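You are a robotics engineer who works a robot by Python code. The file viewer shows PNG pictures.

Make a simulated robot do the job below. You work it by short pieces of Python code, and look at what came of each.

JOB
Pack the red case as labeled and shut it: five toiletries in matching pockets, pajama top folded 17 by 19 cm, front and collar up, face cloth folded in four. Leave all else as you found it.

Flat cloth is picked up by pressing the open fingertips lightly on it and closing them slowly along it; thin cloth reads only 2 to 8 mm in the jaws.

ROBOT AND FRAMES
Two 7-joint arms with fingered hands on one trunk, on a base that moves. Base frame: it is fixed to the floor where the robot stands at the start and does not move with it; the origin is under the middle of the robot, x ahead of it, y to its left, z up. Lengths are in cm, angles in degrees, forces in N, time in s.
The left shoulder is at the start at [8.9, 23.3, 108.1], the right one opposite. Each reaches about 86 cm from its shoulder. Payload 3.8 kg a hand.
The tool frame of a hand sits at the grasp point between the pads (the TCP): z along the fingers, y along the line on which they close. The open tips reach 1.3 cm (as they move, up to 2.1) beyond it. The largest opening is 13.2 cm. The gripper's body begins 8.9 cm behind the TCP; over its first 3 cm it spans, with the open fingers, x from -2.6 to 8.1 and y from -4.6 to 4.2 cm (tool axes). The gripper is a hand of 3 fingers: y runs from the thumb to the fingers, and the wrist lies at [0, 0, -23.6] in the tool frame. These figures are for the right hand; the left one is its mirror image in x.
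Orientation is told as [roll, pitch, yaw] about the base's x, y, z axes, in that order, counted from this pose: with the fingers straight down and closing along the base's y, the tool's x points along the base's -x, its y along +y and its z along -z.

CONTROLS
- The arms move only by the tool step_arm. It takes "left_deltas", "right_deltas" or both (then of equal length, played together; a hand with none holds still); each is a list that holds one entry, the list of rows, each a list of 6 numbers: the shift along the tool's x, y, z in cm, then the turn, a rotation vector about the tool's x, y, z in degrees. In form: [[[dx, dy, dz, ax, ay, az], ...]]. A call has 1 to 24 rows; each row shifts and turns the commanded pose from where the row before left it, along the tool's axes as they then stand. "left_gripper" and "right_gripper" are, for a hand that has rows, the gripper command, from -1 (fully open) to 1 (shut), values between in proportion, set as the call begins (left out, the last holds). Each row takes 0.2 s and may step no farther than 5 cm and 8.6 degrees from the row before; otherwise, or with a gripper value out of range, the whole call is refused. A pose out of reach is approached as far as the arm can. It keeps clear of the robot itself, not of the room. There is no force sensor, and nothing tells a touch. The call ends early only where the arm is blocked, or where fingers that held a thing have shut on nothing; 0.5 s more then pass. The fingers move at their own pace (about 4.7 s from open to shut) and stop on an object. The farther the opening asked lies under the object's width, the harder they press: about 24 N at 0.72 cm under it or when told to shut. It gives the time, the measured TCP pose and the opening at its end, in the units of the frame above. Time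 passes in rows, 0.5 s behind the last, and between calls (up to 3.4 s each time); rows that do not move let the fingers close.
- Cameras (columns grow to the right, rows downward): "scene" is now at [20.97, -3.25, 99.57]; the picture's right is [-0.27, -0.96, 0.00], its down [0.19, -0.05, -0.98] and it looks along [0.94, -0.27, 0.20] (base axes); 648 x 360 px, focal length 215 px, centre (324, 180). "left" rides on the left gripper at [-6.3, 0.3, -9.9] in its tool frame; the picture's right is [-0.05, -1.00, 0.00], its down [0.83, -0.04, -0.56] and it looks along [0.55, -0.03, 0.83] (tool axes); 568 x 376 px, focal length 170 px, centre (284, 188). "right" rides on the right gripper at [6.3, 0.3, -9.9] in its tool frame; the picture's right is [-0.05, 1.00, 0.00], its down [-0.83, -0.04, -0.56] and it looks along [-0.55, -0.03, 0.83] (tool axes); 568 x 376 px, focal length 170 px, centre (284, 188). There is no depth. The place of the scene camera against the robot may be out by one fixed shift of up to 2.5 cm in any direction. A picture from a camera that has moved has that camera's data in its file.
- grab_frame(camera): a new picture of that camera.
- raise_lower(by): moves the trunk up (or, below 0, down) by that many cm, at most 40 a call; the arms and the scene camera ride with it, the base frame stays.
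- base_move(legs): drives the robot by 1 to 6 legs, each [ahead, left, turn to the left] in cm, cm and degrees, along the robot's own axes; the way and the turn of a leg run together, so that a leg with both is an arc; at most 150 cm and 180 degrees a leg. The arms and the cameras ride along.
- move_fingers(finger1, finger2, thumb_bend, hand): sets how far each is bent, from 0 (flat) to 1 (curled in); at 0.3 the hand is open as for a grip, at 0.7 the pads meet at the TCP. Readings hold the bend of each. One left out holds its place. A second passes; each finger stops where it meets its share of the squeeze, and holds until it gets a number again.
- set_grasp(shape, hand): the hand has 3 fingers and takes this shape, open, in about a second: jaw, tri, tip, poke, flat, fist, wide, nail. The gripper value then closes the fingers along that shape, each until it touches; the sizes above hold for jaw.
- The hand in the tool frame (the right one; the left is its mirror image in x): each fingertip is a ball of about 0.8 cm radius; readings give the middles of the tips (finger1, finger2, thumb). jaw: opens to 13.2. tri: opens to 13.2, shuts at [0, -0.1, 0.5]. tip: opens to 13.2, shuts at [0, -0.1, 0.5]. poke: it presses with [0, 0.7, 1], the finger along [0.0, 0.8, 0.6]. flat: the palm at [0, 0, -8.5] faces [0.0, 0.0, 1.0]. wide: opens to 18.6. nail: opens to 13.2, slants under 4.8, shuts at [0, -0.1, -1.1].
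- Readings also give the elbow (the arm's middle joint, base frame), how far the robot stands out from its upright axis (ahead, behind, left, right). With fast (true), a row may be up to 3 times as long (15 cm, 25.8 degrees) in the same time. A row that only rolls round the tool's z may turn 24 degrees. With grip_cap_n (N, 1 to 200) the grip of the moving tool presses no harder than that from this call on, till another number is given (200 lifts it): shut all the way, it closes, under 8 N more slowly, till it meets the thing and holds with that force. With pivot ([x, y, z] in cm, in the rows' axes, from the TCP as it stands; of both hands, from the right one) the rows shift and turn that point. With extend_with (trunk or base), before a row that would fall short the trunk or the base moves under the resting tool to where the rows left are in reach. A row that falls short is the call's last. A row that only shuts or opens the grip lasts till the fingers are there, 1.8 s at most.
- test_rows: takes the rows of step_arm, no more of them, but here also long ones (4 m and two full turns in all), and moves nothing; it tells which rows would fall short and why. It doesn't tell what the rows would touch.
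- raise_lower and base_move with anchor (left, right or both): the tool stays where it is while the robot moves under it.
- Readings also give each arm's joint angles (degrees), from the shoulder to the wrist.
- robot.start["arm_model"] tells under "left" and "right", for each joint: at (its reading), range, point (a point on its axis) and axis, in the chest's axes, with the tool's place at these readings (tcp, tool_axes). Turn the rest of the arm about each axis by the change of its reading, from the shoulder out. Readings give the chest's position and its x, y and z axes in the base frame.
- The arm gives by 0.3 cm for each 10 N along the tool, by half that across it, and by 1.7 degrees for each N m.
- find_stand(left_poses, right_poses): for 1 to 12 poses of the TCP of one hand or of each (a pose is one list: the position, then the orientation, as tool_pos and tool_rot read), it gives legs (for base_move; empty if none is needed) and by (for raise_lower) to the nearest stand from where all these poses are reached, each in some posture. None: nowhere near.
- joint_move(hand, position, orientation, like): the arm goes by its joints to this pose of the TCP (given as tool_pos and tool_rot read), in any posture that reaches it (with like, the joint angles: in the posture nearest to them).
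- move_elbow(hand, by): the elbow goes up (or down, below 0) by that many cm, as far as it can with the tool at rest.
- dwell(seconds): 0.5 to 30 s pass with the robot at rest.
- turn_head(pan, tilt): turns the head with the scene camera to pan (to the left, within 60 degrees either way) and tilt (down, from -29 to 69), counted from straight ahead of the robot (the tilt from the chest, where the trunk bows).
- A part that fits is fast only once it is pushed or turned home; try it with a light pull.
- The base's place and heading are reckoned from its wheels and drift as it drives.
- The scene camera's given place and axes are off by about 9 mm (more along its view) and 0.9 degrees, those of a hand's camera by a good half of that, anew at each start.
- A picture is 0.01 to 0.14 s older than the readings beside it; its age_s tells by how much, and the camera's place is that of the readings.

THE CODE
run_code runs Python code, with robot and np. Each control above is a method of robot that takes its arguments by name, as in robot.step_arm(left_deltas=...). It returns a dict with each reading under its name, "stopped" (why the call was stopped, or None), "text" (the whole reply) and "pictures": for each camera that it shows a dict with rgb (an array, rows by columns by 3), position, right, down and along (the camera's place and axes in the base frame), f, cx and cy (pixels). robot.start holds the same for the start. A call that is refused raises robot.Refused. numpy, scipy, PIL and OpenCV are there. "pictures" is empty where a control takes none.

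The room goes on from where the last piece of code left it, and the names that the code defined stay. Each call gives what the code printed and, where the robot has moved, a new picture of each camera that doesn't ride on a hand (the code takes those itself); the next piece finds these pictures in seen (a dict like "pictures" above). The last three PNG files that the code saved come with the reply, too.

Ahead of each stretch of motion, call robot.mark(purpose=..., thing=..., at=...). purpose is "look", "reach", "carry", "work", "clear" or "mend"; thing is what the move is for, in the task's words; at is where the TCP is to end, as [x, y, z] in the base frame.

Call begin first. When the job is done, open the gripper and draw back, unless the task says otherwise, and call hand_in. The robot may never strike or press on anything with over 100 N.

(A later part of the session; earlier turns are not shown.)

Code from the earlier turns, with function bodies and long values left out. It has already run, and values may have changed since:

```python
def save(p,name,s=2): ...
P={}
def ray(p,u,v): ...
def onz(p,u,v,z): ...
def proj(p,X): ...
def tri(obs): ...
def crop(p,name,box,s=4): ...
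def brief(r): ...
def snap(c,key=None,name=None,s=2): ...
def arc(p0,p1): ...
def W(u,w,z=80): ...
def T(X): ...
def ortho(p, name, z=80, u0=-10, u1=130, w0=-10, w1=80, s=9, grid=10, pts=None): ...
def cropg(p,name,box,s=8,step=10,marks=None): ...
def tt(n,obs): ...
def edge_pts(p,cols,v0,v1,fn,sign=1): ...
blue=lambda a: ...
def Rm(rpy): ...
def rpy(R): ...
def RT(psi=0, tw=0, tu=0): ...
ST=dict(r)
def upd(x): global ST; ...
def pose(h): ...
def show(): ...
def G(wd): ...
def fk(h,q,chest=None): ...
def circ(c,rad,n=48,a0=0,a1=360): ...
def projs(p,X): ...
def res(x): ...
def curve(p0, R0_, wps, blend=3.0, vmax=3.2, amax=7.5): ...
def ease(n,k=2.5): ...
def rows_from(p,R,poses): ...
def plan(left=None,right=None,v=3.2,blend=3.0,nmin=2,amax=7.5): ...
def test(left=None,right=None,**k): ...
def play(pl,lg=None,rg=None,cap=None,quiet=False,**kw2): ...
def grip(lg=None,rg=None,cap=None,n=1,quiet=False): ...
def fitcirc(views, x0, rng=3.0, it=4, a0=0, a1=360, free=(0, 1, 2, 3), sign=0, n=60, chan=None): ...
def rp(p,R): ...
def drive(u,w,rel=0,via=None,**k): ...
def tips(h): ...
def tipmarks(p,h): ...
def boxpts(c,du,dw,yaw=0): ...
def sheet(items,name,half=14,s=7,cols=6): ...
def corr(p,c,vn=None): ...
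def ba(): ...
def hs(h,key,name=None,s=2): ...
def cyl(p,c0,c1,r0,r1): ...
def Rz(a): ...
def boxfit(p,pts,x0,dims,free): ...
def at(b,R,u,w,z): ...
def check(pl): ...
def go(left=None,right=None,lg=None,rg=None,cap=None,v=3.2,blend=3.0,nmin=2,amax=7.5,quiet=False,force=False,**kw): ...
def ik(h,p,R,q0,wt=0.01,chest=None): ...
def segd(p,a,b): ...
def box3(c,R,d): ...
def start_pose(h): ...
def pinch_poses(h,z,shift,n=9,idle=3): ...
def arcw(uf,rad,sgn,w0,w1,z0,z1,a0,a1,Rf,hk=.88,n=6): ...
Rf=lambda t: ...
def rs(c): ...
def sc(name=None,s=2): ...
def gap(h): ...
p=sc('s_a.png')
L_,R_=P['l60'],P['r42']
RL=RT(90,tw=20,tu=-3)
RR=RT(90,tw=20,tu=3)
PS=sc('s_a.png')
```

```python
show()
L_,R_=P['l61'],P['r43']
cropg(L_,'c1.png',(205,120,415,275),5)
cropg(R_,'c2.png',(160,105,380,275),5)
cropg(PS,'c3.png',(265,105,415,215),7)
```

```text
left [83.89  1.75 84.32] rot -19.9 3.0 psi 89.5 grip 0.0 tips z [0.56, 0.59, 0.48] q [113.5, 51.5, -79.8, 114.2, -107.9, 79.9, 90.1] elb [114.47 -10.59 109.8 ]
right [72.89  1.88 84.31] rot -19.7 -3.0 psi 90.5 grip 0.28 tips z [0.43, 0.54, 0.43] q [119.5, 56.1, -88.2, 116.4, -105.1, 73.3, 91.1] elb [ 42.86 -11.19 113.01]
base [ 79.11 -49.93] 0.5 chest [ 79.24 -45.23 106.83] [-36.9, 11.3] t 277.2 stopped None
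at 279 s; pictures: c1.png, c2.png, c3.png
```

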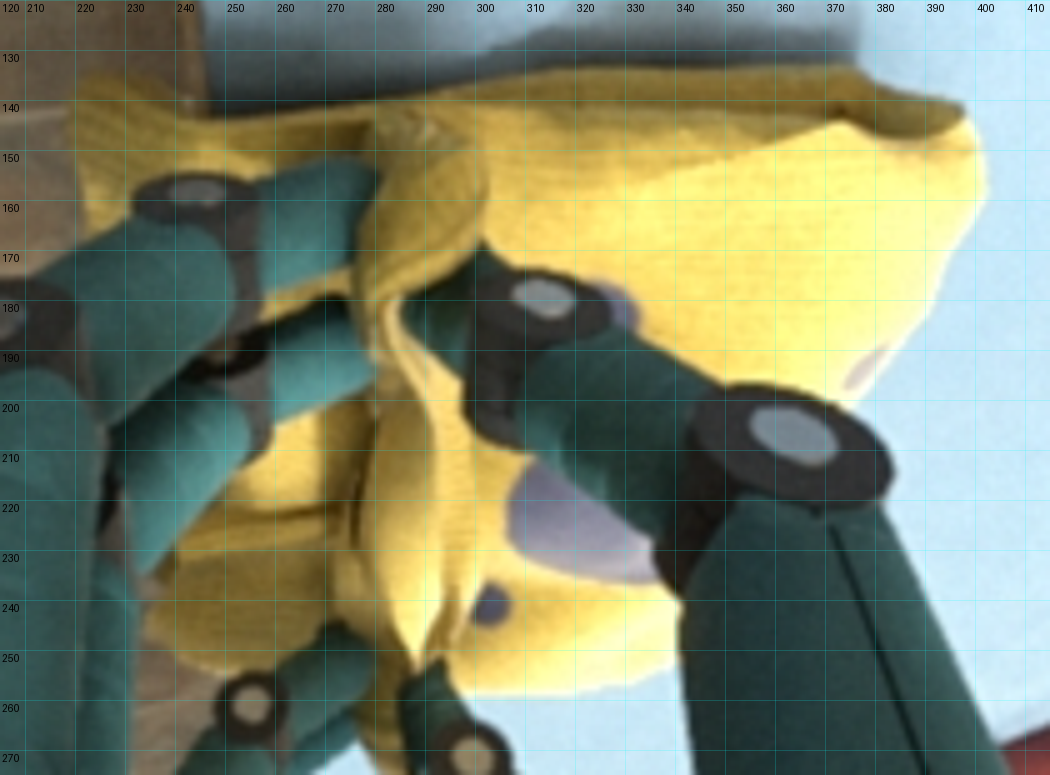

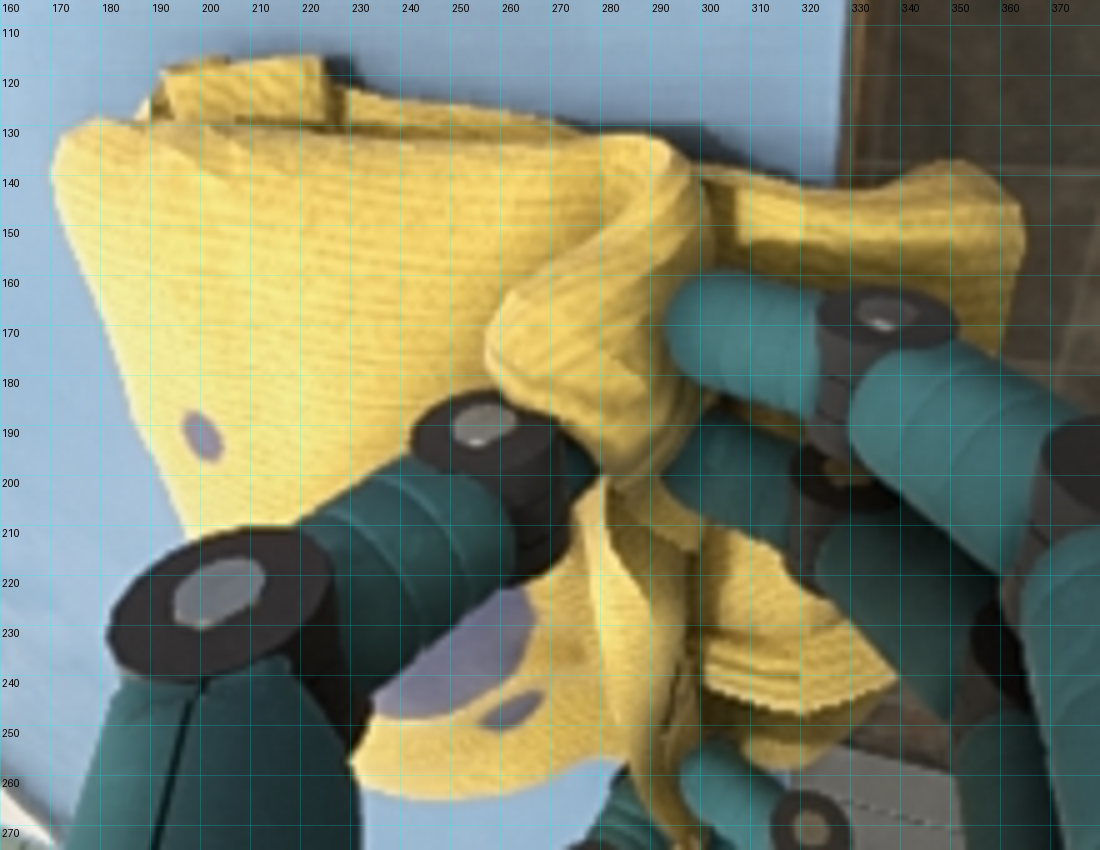

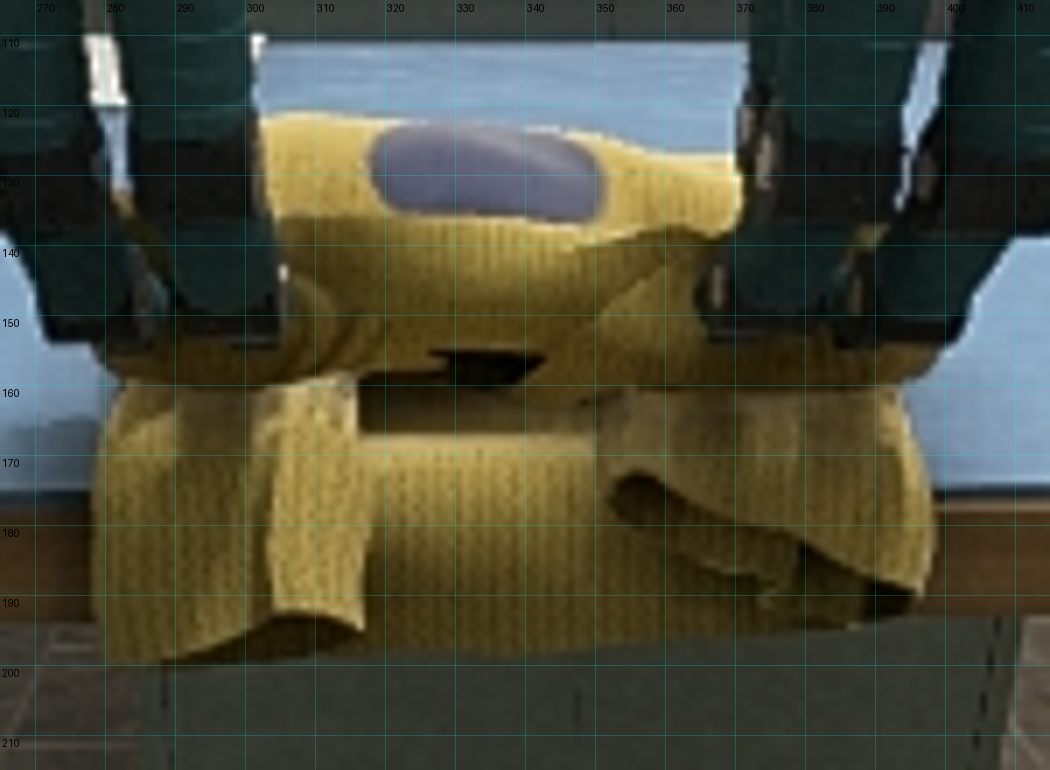

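```python
print('edge L',T(onz(L_,246,140,80.55)),'edge R',T(onz(R_,327,140,80.55)))
for z in [82,83,84,85]:
    print(z,'fold L',T(onz(L_,402,155,z)),T(onz(L_,380,196,z)),'fold R',T(onz(R_,170,140,z)),T(onz(R_,187,190,z)),T(onz(R_,197,212,z)))
tt('hem left',[(L_,220,138),(PS,281,200)])
tt('hem right',[(R_,364,147),(PS,397,190)])
tt('left flap',[(R_,339,240),(PS,314,194)])
tt('print near edge',[(L_,306,224),(R_,266,232),(PS,335,136)])
print('sides',T(onz(L_,320,133,81.2)),T(onz(L_,370,133,81.2)),T(onz(R_,240,124,81.2)),T(onz(R_,210,116,82.5)))
for w in [8,10,12]:
    o,d=ray(PS,310,121); t=(w-T(o)[1])/(T(o+d)[1]-T(o)[1]); print(w,T(o+d*t))
print(T(PS['position']))
```

```text
edge L [85.66 -0.41 80.55] edge R [70.81  0.16 80.55]
82 fold L [83.4  16.09 82.  ] [77.66 15.92 82.  ] fold R [71.36 15.04 82.  ] [77.8  16.27 82.  ] [81.65 16.51 82.  ]
83 fold L [84.03 14.53 83.  ] [78.78 14.37 83.  ] fold R [70.87 13.57 83.  ] [76.73 14.69 83.  ] [80.23 14.92 83.  ]
84 fold L [84.65 12.97 84.  ] [79.9  12.82 84.  ] fold R [70.37 12.11 84.  ] [75.66 13.12 84.  ] [78.82 13.32 84.  ]
85 fold L [85.28 11.4  85.  ] [81.01 11.27 85.  ] fold R [69.88 10.64 85.  ] [74.59 11.54 85.  ] [77.41 11.72 85.  ]
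hem left [85.08 -2.38 77.79] [1.7, 1.2]
hem right [71.35 -2.64 79.56] [3.0, 1.8]
left flap [81.7  -2.48 79.6 ] [9.2, 8.6]
print near edge [78.46  4.32 84.36] [2.2, 2.0, 0.2]
sides [86.1   5.76 81.2 ] [85.81 11.28 81.2 ] [69.73  7.12 81.2 ] [68.83  8.71 82.5 ]
8 [82.18  8.   85.89]
10 [82.31 10.   85.61]
12 [82.44 12.   85.34]
[ 79.96 -25.94  90.56]
at 279 s; pictures: none, as the robot has not moved
```

```python
robot.mark(purpose='work',thing='pajama top',at=W(83.9,-7,82.8).tolist())
RL=RT(90,tw=20,tu=-3); RR=RT(90,tw=20,tu=3)
go(left=[(W(83.9,0.2,83.5),RL)], right=[(W(72.9,0.5,83.5),RR)],v=1.0,quiet=True)
def line(a,b,R,n,idle0=0):
    return [(a,R)]*idle0+[(a+(b-a)*f,R) for f in ease(n)[0]]
pl={'left':line(W(83.9,0.2,83.5),W(83.9,-7.5,82.6),RL,8,2),'right':line(W(72.9,0.5,83.5),W(72.9,-7.2,82.6),RR,8,2)}
print(check(pl))
play(pl,lg=2.6,rg=2.6)
l=hs('left','l62','l_a.png'); r=hs('right','r44','r_a.png'); PS=sc('s_a.png')
```

```text
(True, 'every row is in reach')
left rows 10 err(uwz) [0.06 0.01 0.03]
right rows 10 err(uwz) [-0.01  0.   -0.07]
left [83.96 -7.49 82.63] rot -19.9 2.9 psi 89.5 grip 2.57 tips z [0.56, 0.53, 0.39] q [112.2, 50.7, -81.8, 131.6, -112.6, 84.7, 107.7] elb [114.3  -10.55 109.22]
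right [72.89 -7.2  82.53] rot -20.3 -2.9 psi 90.5 grip 2.57 tips z [0.54, 0.5, 0.37] q [118.1, 55.2, -89.6, 134.0, -112.4, 78.3, 109.5] elb [ 43.14 -10.95 112.39]
base [ 79.11 -49.93] 0.5 chest [ 79.23 -45.28 107.  ] [-36.9, 11.3] t 283.3 stopped None
at 284 s; pictures: scene, l_a.png, r_a.png, s_a.png
```

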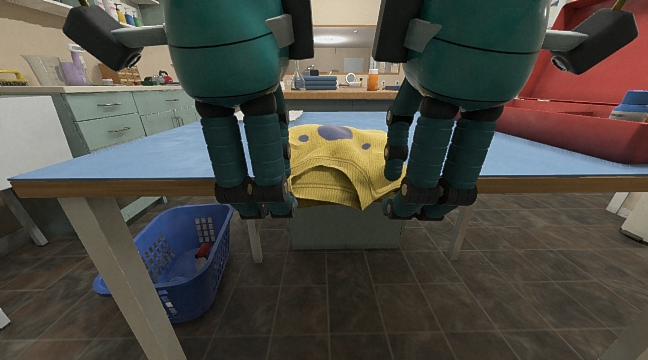

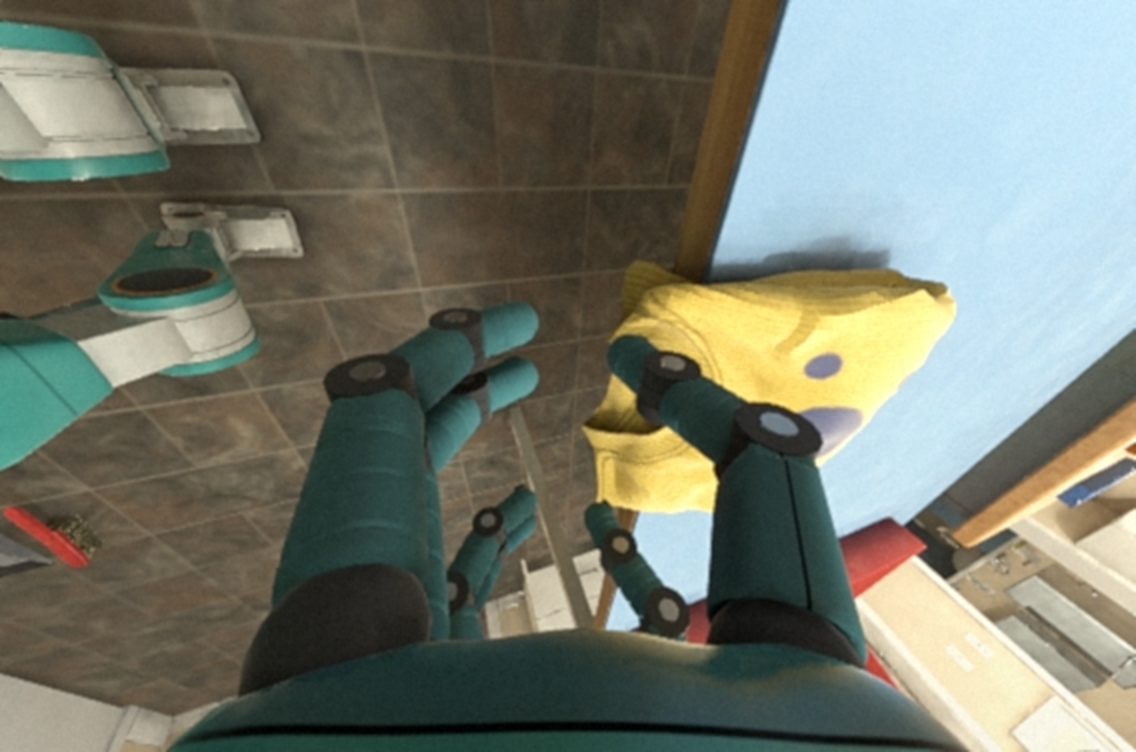

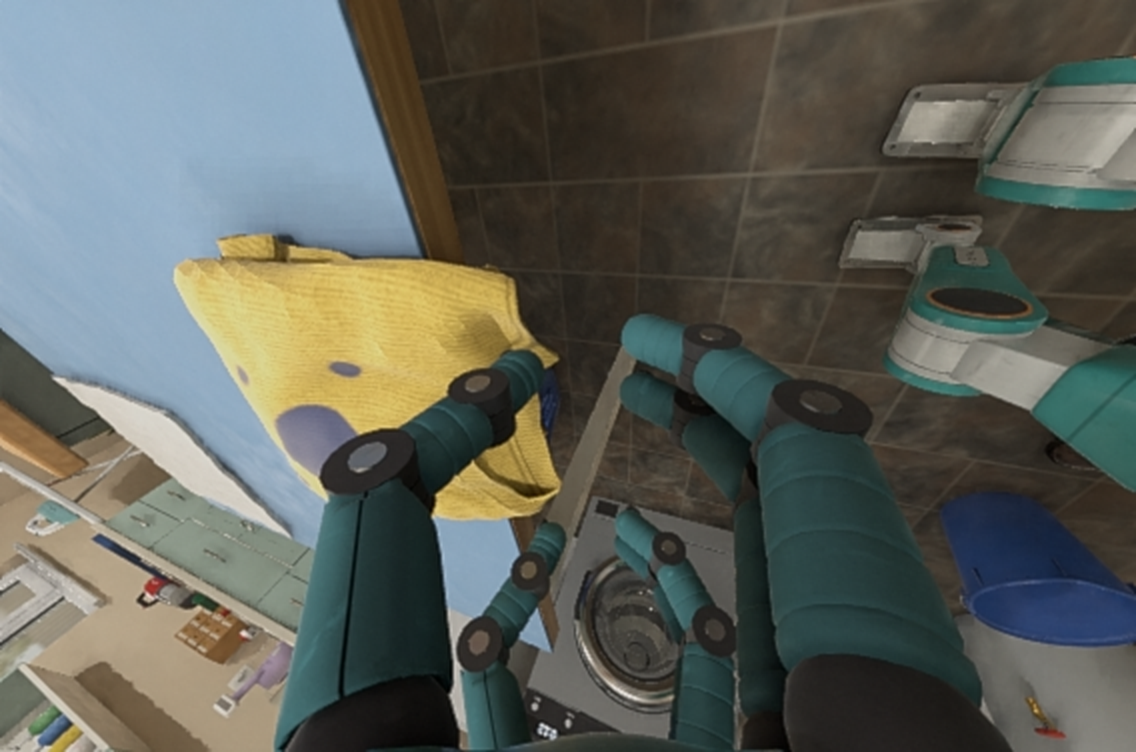

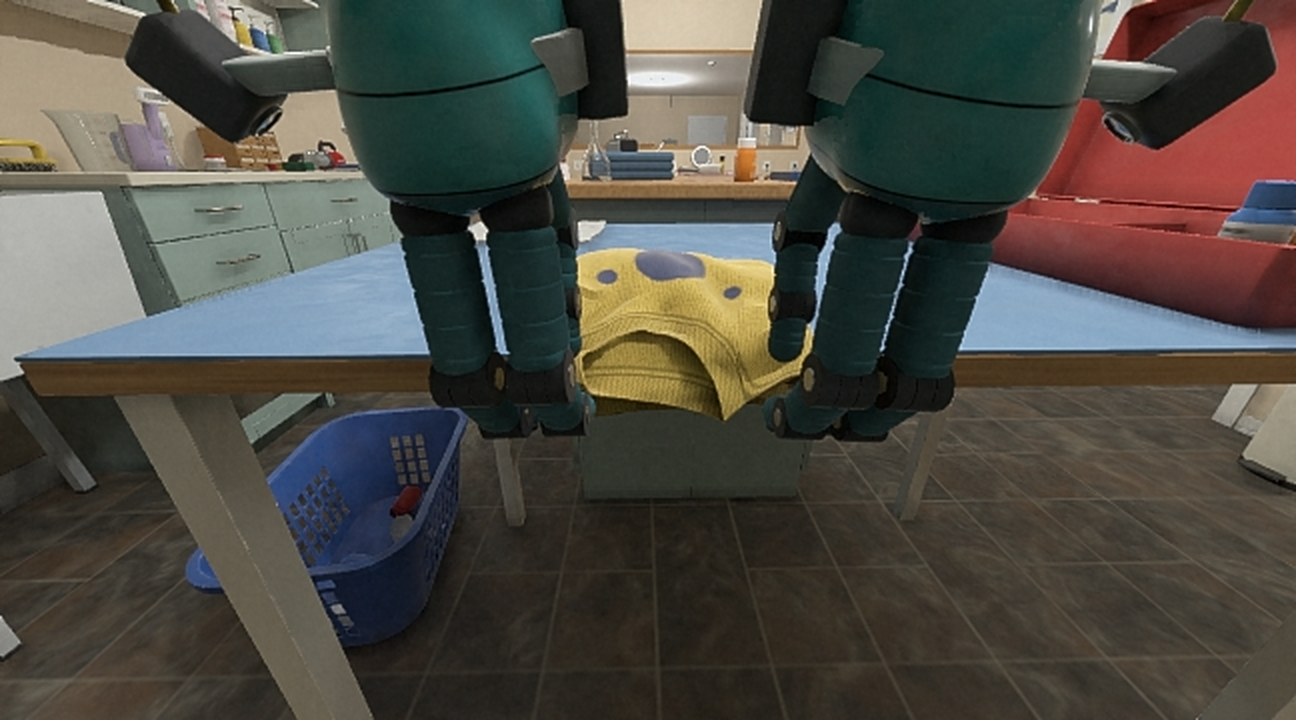

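```python
L_,R_=P['l62'],P['r44']
cropg(L_,'c1.png',(280,120,490,275),5)
cropg(R_,'c2.png',(80,105,300,275),5)
cropg(PS,'c3.png',(270,115,420,225),7)
```

```text
at 284 s; pictures: c1.png, c2.png, c3.png
```

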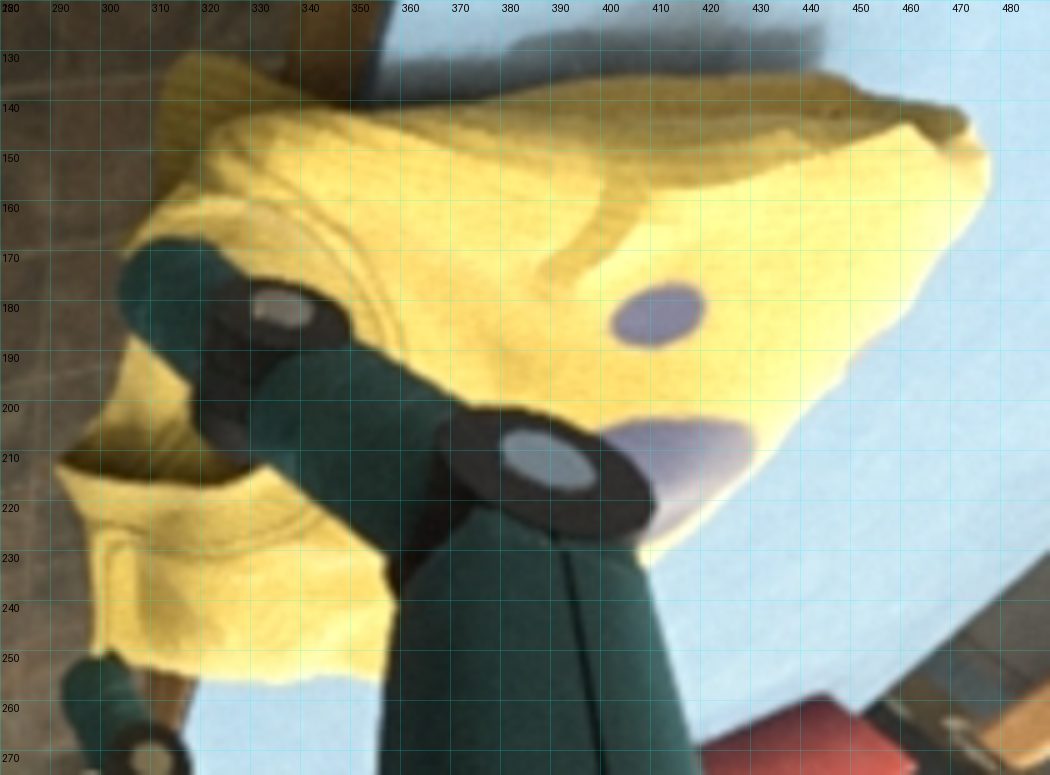

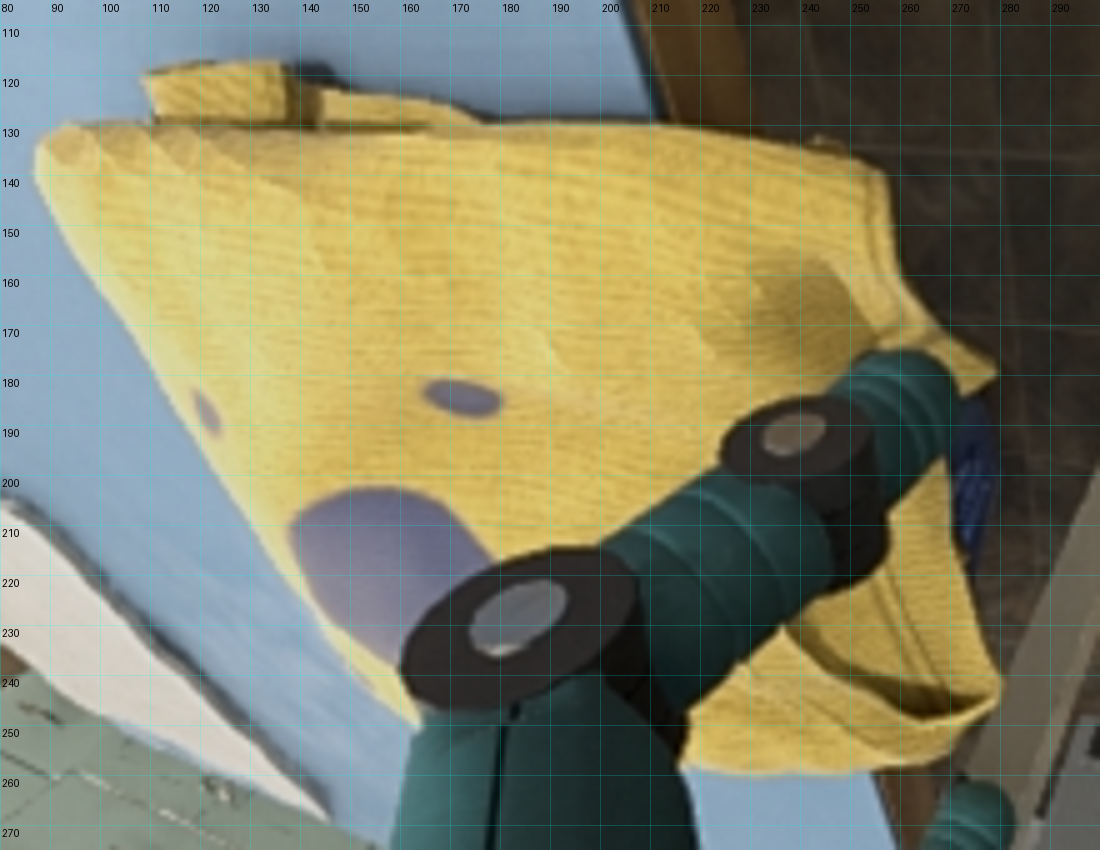

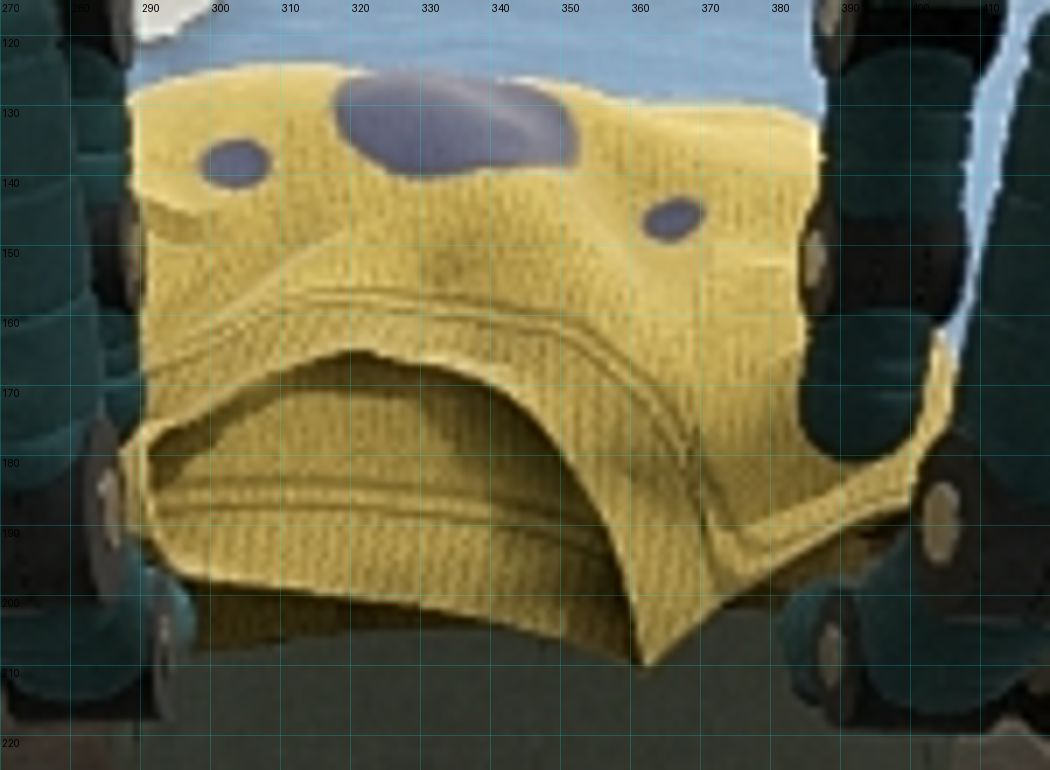

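```python
tt('collar tip R',[(L_,291,212),(R_,279,179),(PS,362,210)])
tt('collar tip L',[(R_,280,245),(PS,291,192)])
tt('shoulder R',[(L_,299,251),(R_,257,140),(PS,402,185)])
tt('dot L',[(L_,411.5,183),(PS,303.5,138.5)])
tt('dot R',[(R_,172.5,184.5),(PS,366,146.5)])
print('edge L',T(onz(L_,354,139,80.55)),'edge R',T(onz(R_,210,127,80.55)))
for uu in [85,85.5,86]:
    for nm,px in [('hem L',(316,131)),('sh L',(322,148))]:
        o,d=ray(L_,*px); t=(uu-T(o)[0])/(T(o+d)[0]-T(o)[0]); print(nm,T(o+d*t))
for w in [-1.5,-2.5]:
    for px in [(298,208),(335,205),(380,202)]:
        o,d=ray(PS,*px); t=(w-T(o)[1])/(T(o+d)[1]-T(o)[1]); print('hem S',T(o+d*t))
print('fold',T(onz(L_,478,155,83.5)),T(onz(R_,87,138,83.5)))
for tw in [45,60,75,85]:
    RL=RT(90,tw=tw,tu=-3); RR=RT(90,tw=tw,tu=3)
    pl=plan(left=[(W(83.9,-7.5,79),RL),(W(83.9,-1.5,80.5),RL)],right=[(W(72.9,-7.2,79),RR),(W(72.9,-1.2,80.5),RR)])
    print(tw,check(pl))
```

```text
collar tip R [75.55 -4.41 77.92] [1.1, 1.8, 0.7]
collar tip L [83.57 -4.69 80.29] [0.8, 0.8]
shoulder R [70.78 -3.84 80.58] [1.2, 3.9, 3.6]
dot L [82.87  3.9  84.23] [0.6, 0.3]
dot R [74.1   3.79 83.37] [1.0, 0.6]
edge L [85.87 -0.65 80.55] edge R [69.72  0.22 80.55]
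hem L [85.   -1.56 75.58]
sh L [85.   -3.28 79.92]
hem L [85.5  -2.41 77.  ]
sh L [85.5  -3.98 80.97]
hem L [86.   -3.26 78.41]
sh L [86.   -4.69 82.01]
hem S [83.26 -1.5  76.3 ]
hem S [78.44 -1.5  76.83]
hem S [72.65 -1.5  77.36]
hem S [83.13 -2.5  76.89]
hem S [78.5 -2.5 77.4]
hem S [72.95 -2.5  77.91]
fold [84.34 13.39 83.5 ] [70.44 12.47 83.5 ]
45 (True, 'every row is in reach')
60 (True, 'every row is in reach')
75 (False, 'left hand would fall short: row 9 (row 9: joint 6, 7 at its end (1 is at the shoulder); short by 0.4 cm and 3.0 degrees; another posture of the arm reaches the last pose; with extend_with the robot looks for a place from which the rows are in reach)\nright hand would fall short: row 9 (row 9: joint 6, 7 at its end (1 is at the shoulder); short by 0.7 cm and 4.0 degrees; another posture of the arm reaches the last pose; with extend_with the robot looks for a place from which the rows are in reach)')
85 (False, 'left hand would fall short: row 10, 11 (row 10: joint 6, 7 at its end (1 is at the shoulder); short by 0.3 cm and 7.0 degrees; another posture of the arm reaches the last pose; with extend_with the robot looks for a place from which the rows are in reach)\nright hand would fall short: row 9, 10, 11 (row 9: joint 6, 7 at its end (1 is at the shoulder); short by 0.2 cm and 4.0 degrees; another posture of the arm reaches the last pose; with extend_with the robot looks for a place from which the rows are in reach)')
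at 284 s; pictures: scene
```

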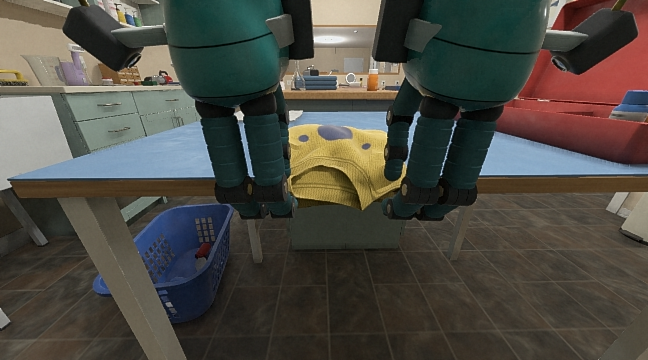

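```python
print('edge dir L',T(onz(L_,354,139,80.55)),T(onz(L_,390,2,80.55)),'R',T(onz(R_,210,127,80.55)),T(onz(R_,170,2,80.55)))
from scipy.interpolate import PchipInterpolator as PC
def keyed(keys,n):
    K=np.array(keys,float); f=PC(K[:,0],K[:,1:]); return f(np.arange(1,n+1))
EL,ER=-0.55,0.15
K=keyed([(0,-7.1,82.6,20),(5,-6.7,82.9,29),(11,-5.0,81.8,45),(16,-2.0,81.0,57),(19,-1.0,81.0,60)],19)
pl={'left':[(W(84.0,k[0]+EL*min(1,0.7+i/40),k[1]),RT(90,tw=k[2],tu=-3)) for i,k in enumerate(K)],
    'right':[(W(72.9,k[0]+ER,k[1]),RT(90,tw=k[2],tu=3)) for k in K]}
ok,t=check(pl); print(ok,t)
if ok:
    robot.mark(purpose='reach',thing='pajama top',at=W(84,-1.4,82.4).tolist())
    play(pl,lg=11,rg=11)
    l=hs('left','l63','l_a.png'); r=hs('right','r45','r_a.png'); PS=sc('s_a.png')
    print(ST['left_fingertips'])
```

```text
edge dir L [85.87 -0.65 80.55] [94.   -1.14 80.55] R [69.72  0.22 80.55] [62.78  0.24 80.55]
True every row is in reach
left rows 19 err(uwz) [-0.04 -0.02 -0.02]
right rows 19 err(uwz) [ 0.04  0.03 -0.05]
left [83.96 -1.57 80.98] rot -60.0 2.5 psi 88.4 grip 11.0 tips z [0.52, 0.63, 0.36] q [120.2, 36.0, -114.4, 134.3, -159.8, 100.1, 138.1] elb [106.07  -8.52 109.3 ]
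right [72.94 -0.82 80.95] rot -59.9 -2.6 psi 91.6 grip 10.94 tips z [0.51, 0.51, 0.42] q [119.1, 40.5, -115.2, 135.8, -162.4, 98.9, 137.0] elb [ 50.37  -8.48 109.2 ]
base [ 79.11 -49.93] 0.5 chest [ 79.22 -45.21 106.67] [-36.9, 11.3] t 288.7 stopped None
[[-1.2, 6.3, 0.52], [1.29, 6.32, 0.63], [-0.03, -6.42, 0.36]]
at 289 s; pictures: scene, l_a.png, r_a.png, s_a.png
```

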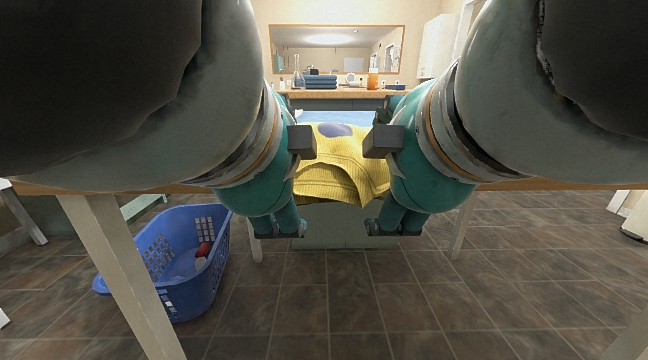

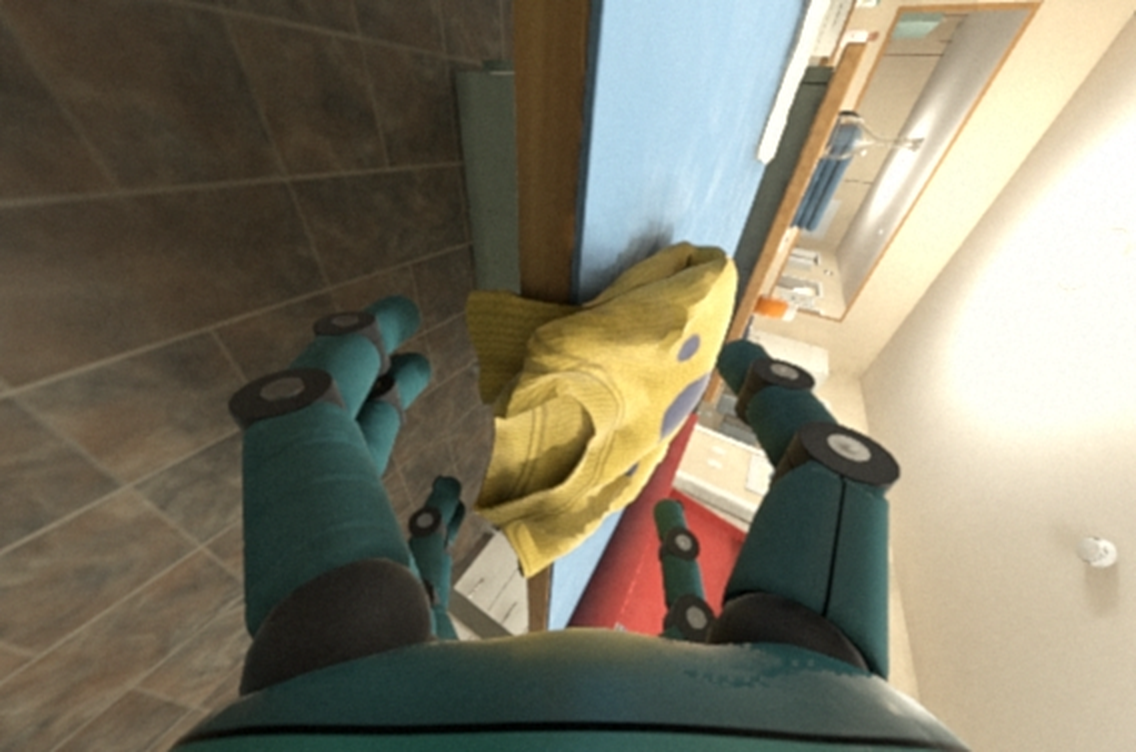

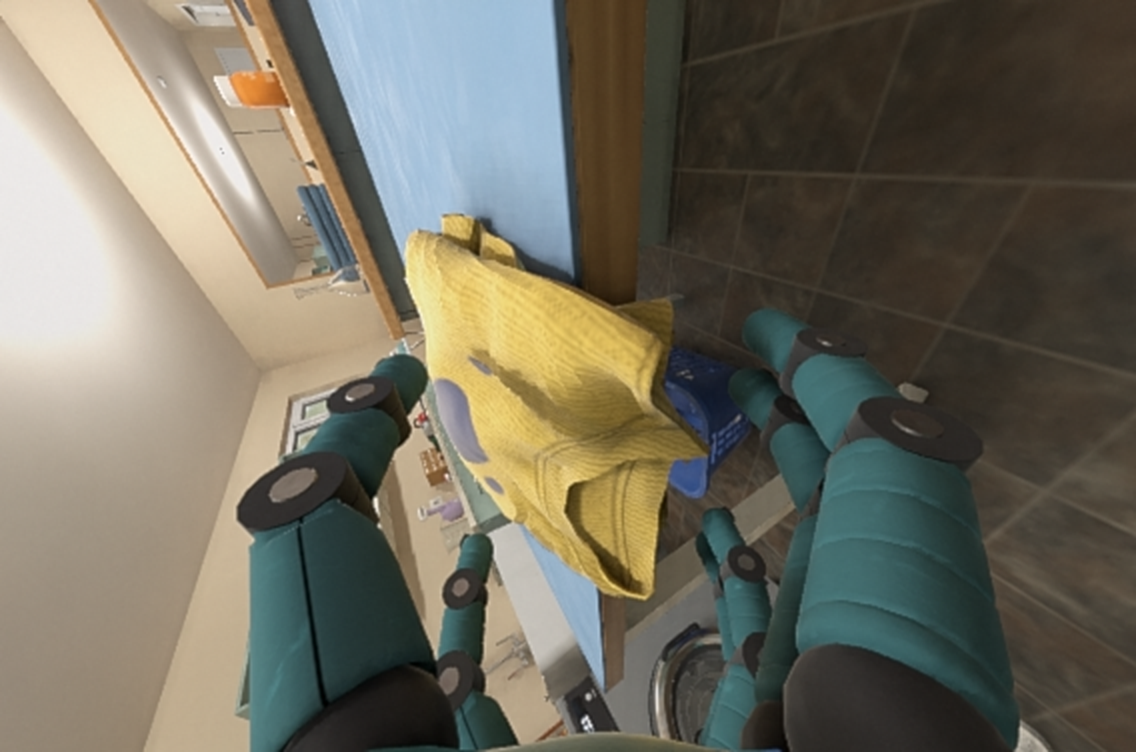

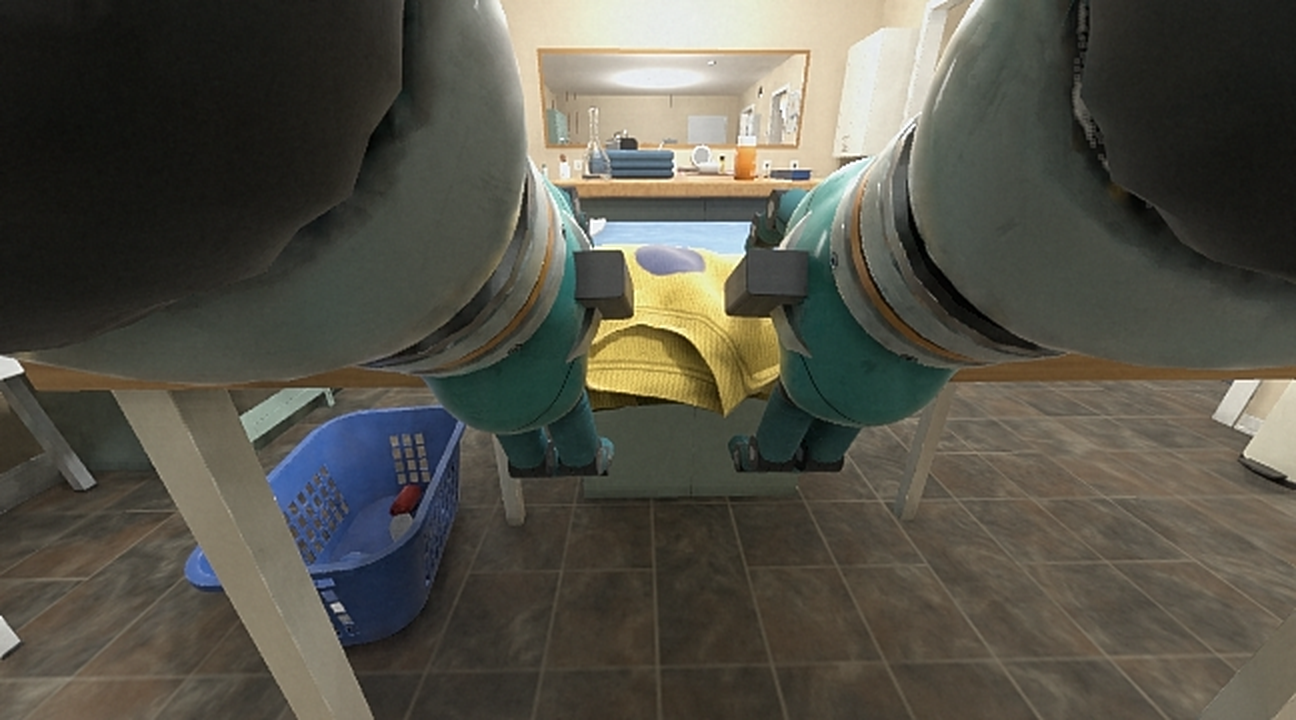

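```python
L2,R2=P['l63'],P['r45']
tt('hem L corner',[(P['l62'],315,132),(L2,234,147)])
tt('hem R corner',[(P['r44'],244,133),(R2,335,149)])
tt('collar L',[(P['r44'],280,245),(L2,248,207),(R2,326,297)])
tt('collar R',[(P['r44'],279,179),(L2,237,254),(R2,353,227)])
def atu(p,px,uu):
    o,d=ray(p,*px); t=(uu-T(o)[0])/(T(o+d)[0]-T(o)[0]); return T(o+d*t)
def atw(p,px,w):
    o,d=ray(p,*px); t=(w-T(o)[1])/(T(o+d)[1]-T(o)[1]); return T(o+d*t)
print('L top',T(onz(L2,290,140,80.55)),T(onz(L2,300,10,80.55)),'bottom',atw(L2,(260,140),-0.5))
print('R top',T(onz(R2,286,135,80.55)),T(onz(R2,278,10,80.55)),'bottom',atw(R2,(318,140),0.15))
# plane of the edge line in two views -> w,z
def edge_wz(views):
    A=[];b=[]
    for p,px in views:
        o,d=ray(p,*px); o_=T(o); d_=T(o+d*100)-o_; n=np.array([d_[2],-d_[1]]); n/=np.linalg.norm(n); A.append(n); b.append(n@o_[1:])
    return np.linalg.lstsq(np.array(A),np.array(b),rcond=None)[0].round(2)
print(edge_wz([(P['l61'],(246,140)),(P['l62'],(354,139)),(L2,(290,140))]), edge_wz([(P['r43'],(327,140)),(P['r44'],(210,127)),(R2,(286,135))]))
print(edge_wz([(P['l62'],(337,132)),(L2,(260,140))]), edge_wz([(P['r44'],(231,127)),(R2,(318,140))]))
```

```text
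hem L corner [85.33 -2.15 76.51] [1.3, 1.7]
hem R corner [71.68  0.06 76.3 ] [0.5, 0.6]
collar L [83.44 -4.74 80.25] [1.7, 3.7, 1.6]
collar R [75.68 -4.25 77.92] [0.4, 1.7, 1.9]
L top [86.68 -0.92 80.55] [92.75 -1.22 80.55] bottom [85.85 -0.5  77.74]
R top [69.59  0.07 80.55] [64.13 -0.04 80.55] bottom [70.61  0.15 77.93]
[-0.37 80.27] [ 0.18 80.52]
[-0.32 77.61] [ 0.5  77.64]
at 289 s; pictures: none, as the robot has not moved
```

```python
EL,ER=-0.5,0.2
RL=RT(90,tw=60,tu=-3); RR=RT(90,tw=60,tu=3)
def tcp_for(fw,fz,h): return fw+0.5*h-0.45, fz+0.866*h+0.26
def seq(e,keys,n,u,R,hs_):
    K=keyed(keys,n); return [(W(u,*tcp_for(e+k[0],k[1],h)),R) for k,h in zip(K,hs_)]
p1={'left':seq(EL,[(0,-3.8,75.2),(4,-0.6,75.1),(5,-0.3,75.35),(7,-0.5,76.3),(10,-1.15,77.3)],10,84.0,RL,[6.33]*10),
    'right':seq(ER,[(0,-3.75,75.2),(4,0.2,75.0),(5,0.5,75.25),(7,0.25,76.2),(10,-1.15,77.2)],10,72.9,RR,[6.33]*10)}
hh=[max(1.15,6.33-0.28*(i+1.3)) for i in range(22)]
k2=[(0,-1.15,77.25),(14,-1.15,80.7),(18,-0.7,81.55),(22,-0.7,81.55)]
p2={'left':seq(EL,k2,22,84.0,RL,hh),'right':seq(ER,k2,22,72.9,RR,hh)}
print(check({h:p1[h]+p2[h] for h in p1}))
play(p1,quiet=True)
l=hs('left','l64','l_a.png'); r=hs('right','r46','r_a.png'); show()
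```

```text
(True, 'every row is in reach')
left [84.05  1.1  83.01] rot -59.9 2.5 psi 88.9 grip 11.0 tips z [0.52, 0.63, 0.36] q [123.2, 39.7, -112.6, 132.5, -157.1, 94.9, 134.8] elb [107.59  -8.92 111.51]
right [72.85  1.76 83.01] rot -59.9 -2.4 psi 91.2 grip 10.94 tips z [0.51, 0.51, 0.42] q [122.2, 43.9, -113.2, 133.9, -159.3, 93.9, 133.4] elb [ 49.02  -8.95 111.4 ]
base [ 79.11 -49.94] 0.5 chest [ 79.23 -45.2  106.63] [-36.9, 11.3] t 291.1 stopped None
at 291 s; pictures: scene, l_a.png, r_a.png
```

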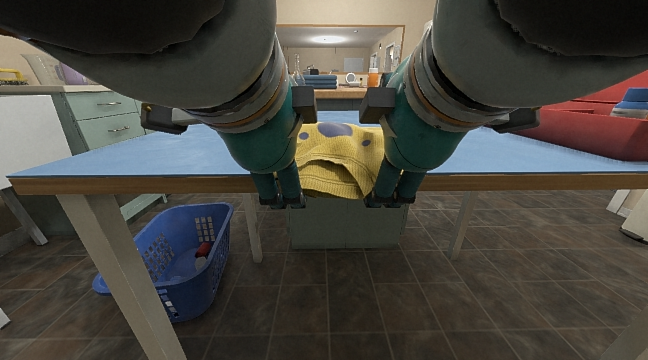

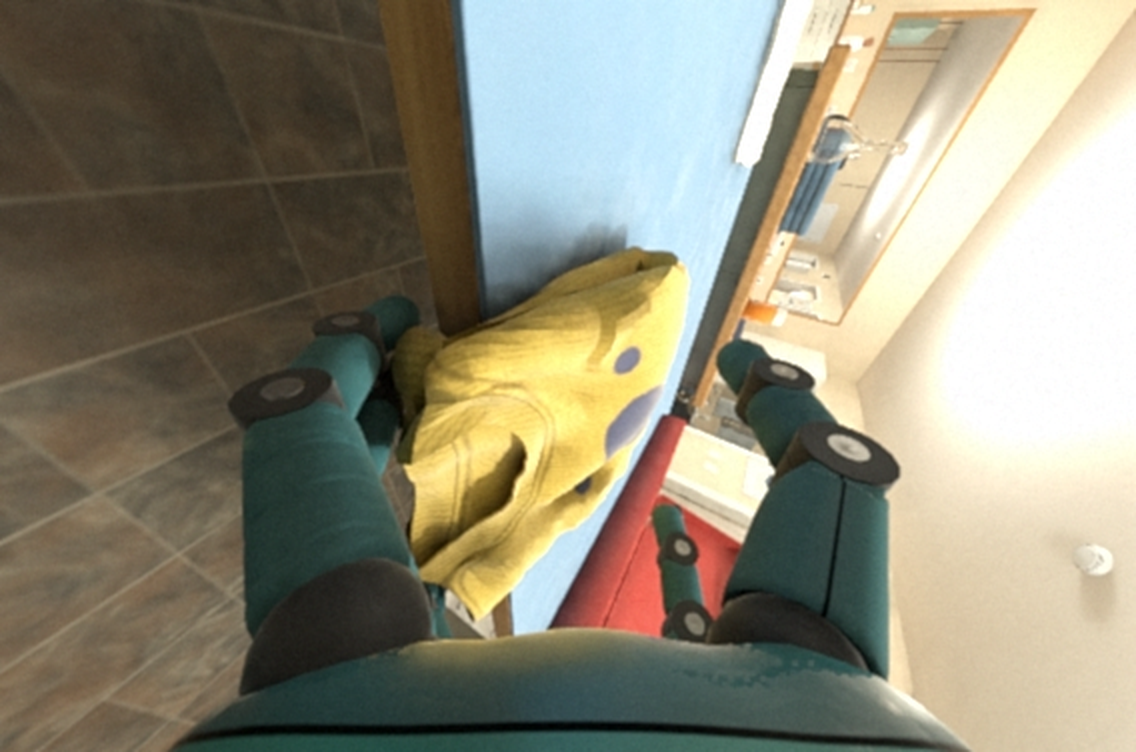

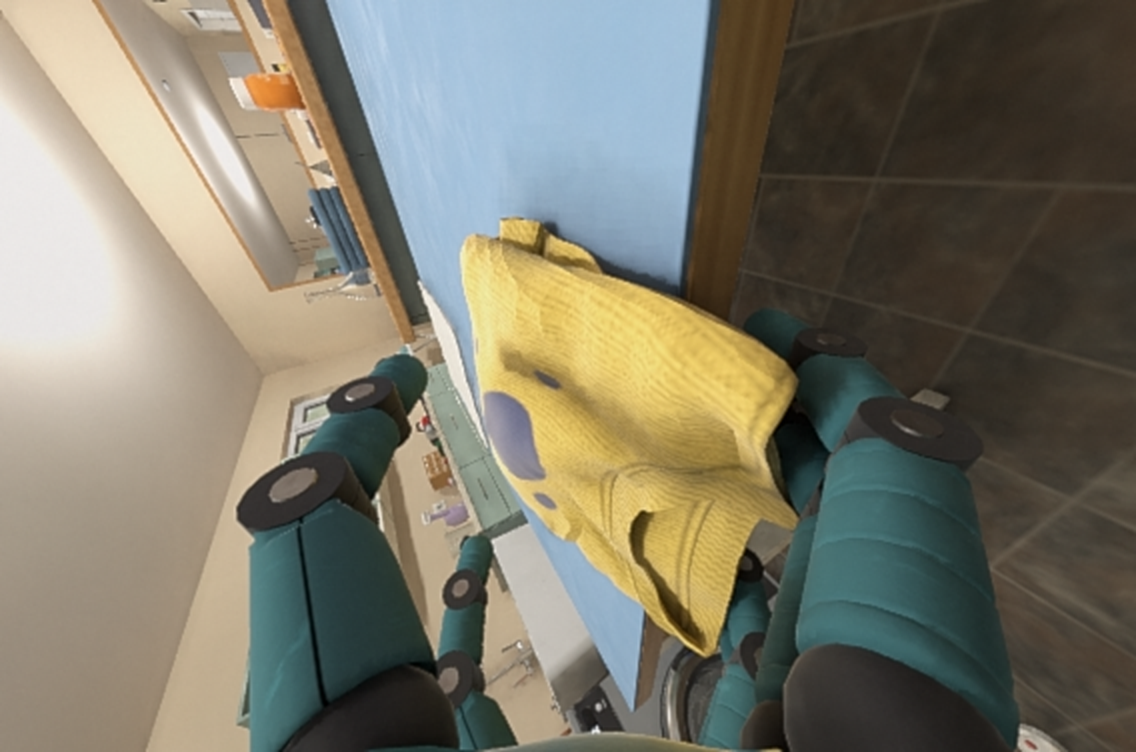

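```python
PS=sc()
cropg(P['l64'],'c1.png',(165,125,285,245),8)
cropg(P['r46'],'c2.png',(320,130,440,280),7)
cropg(PS,'c3.png',(250,140,425,220),6)
```

```text
at 291 s; pictures: c1.png, c2.png, c3.png
```

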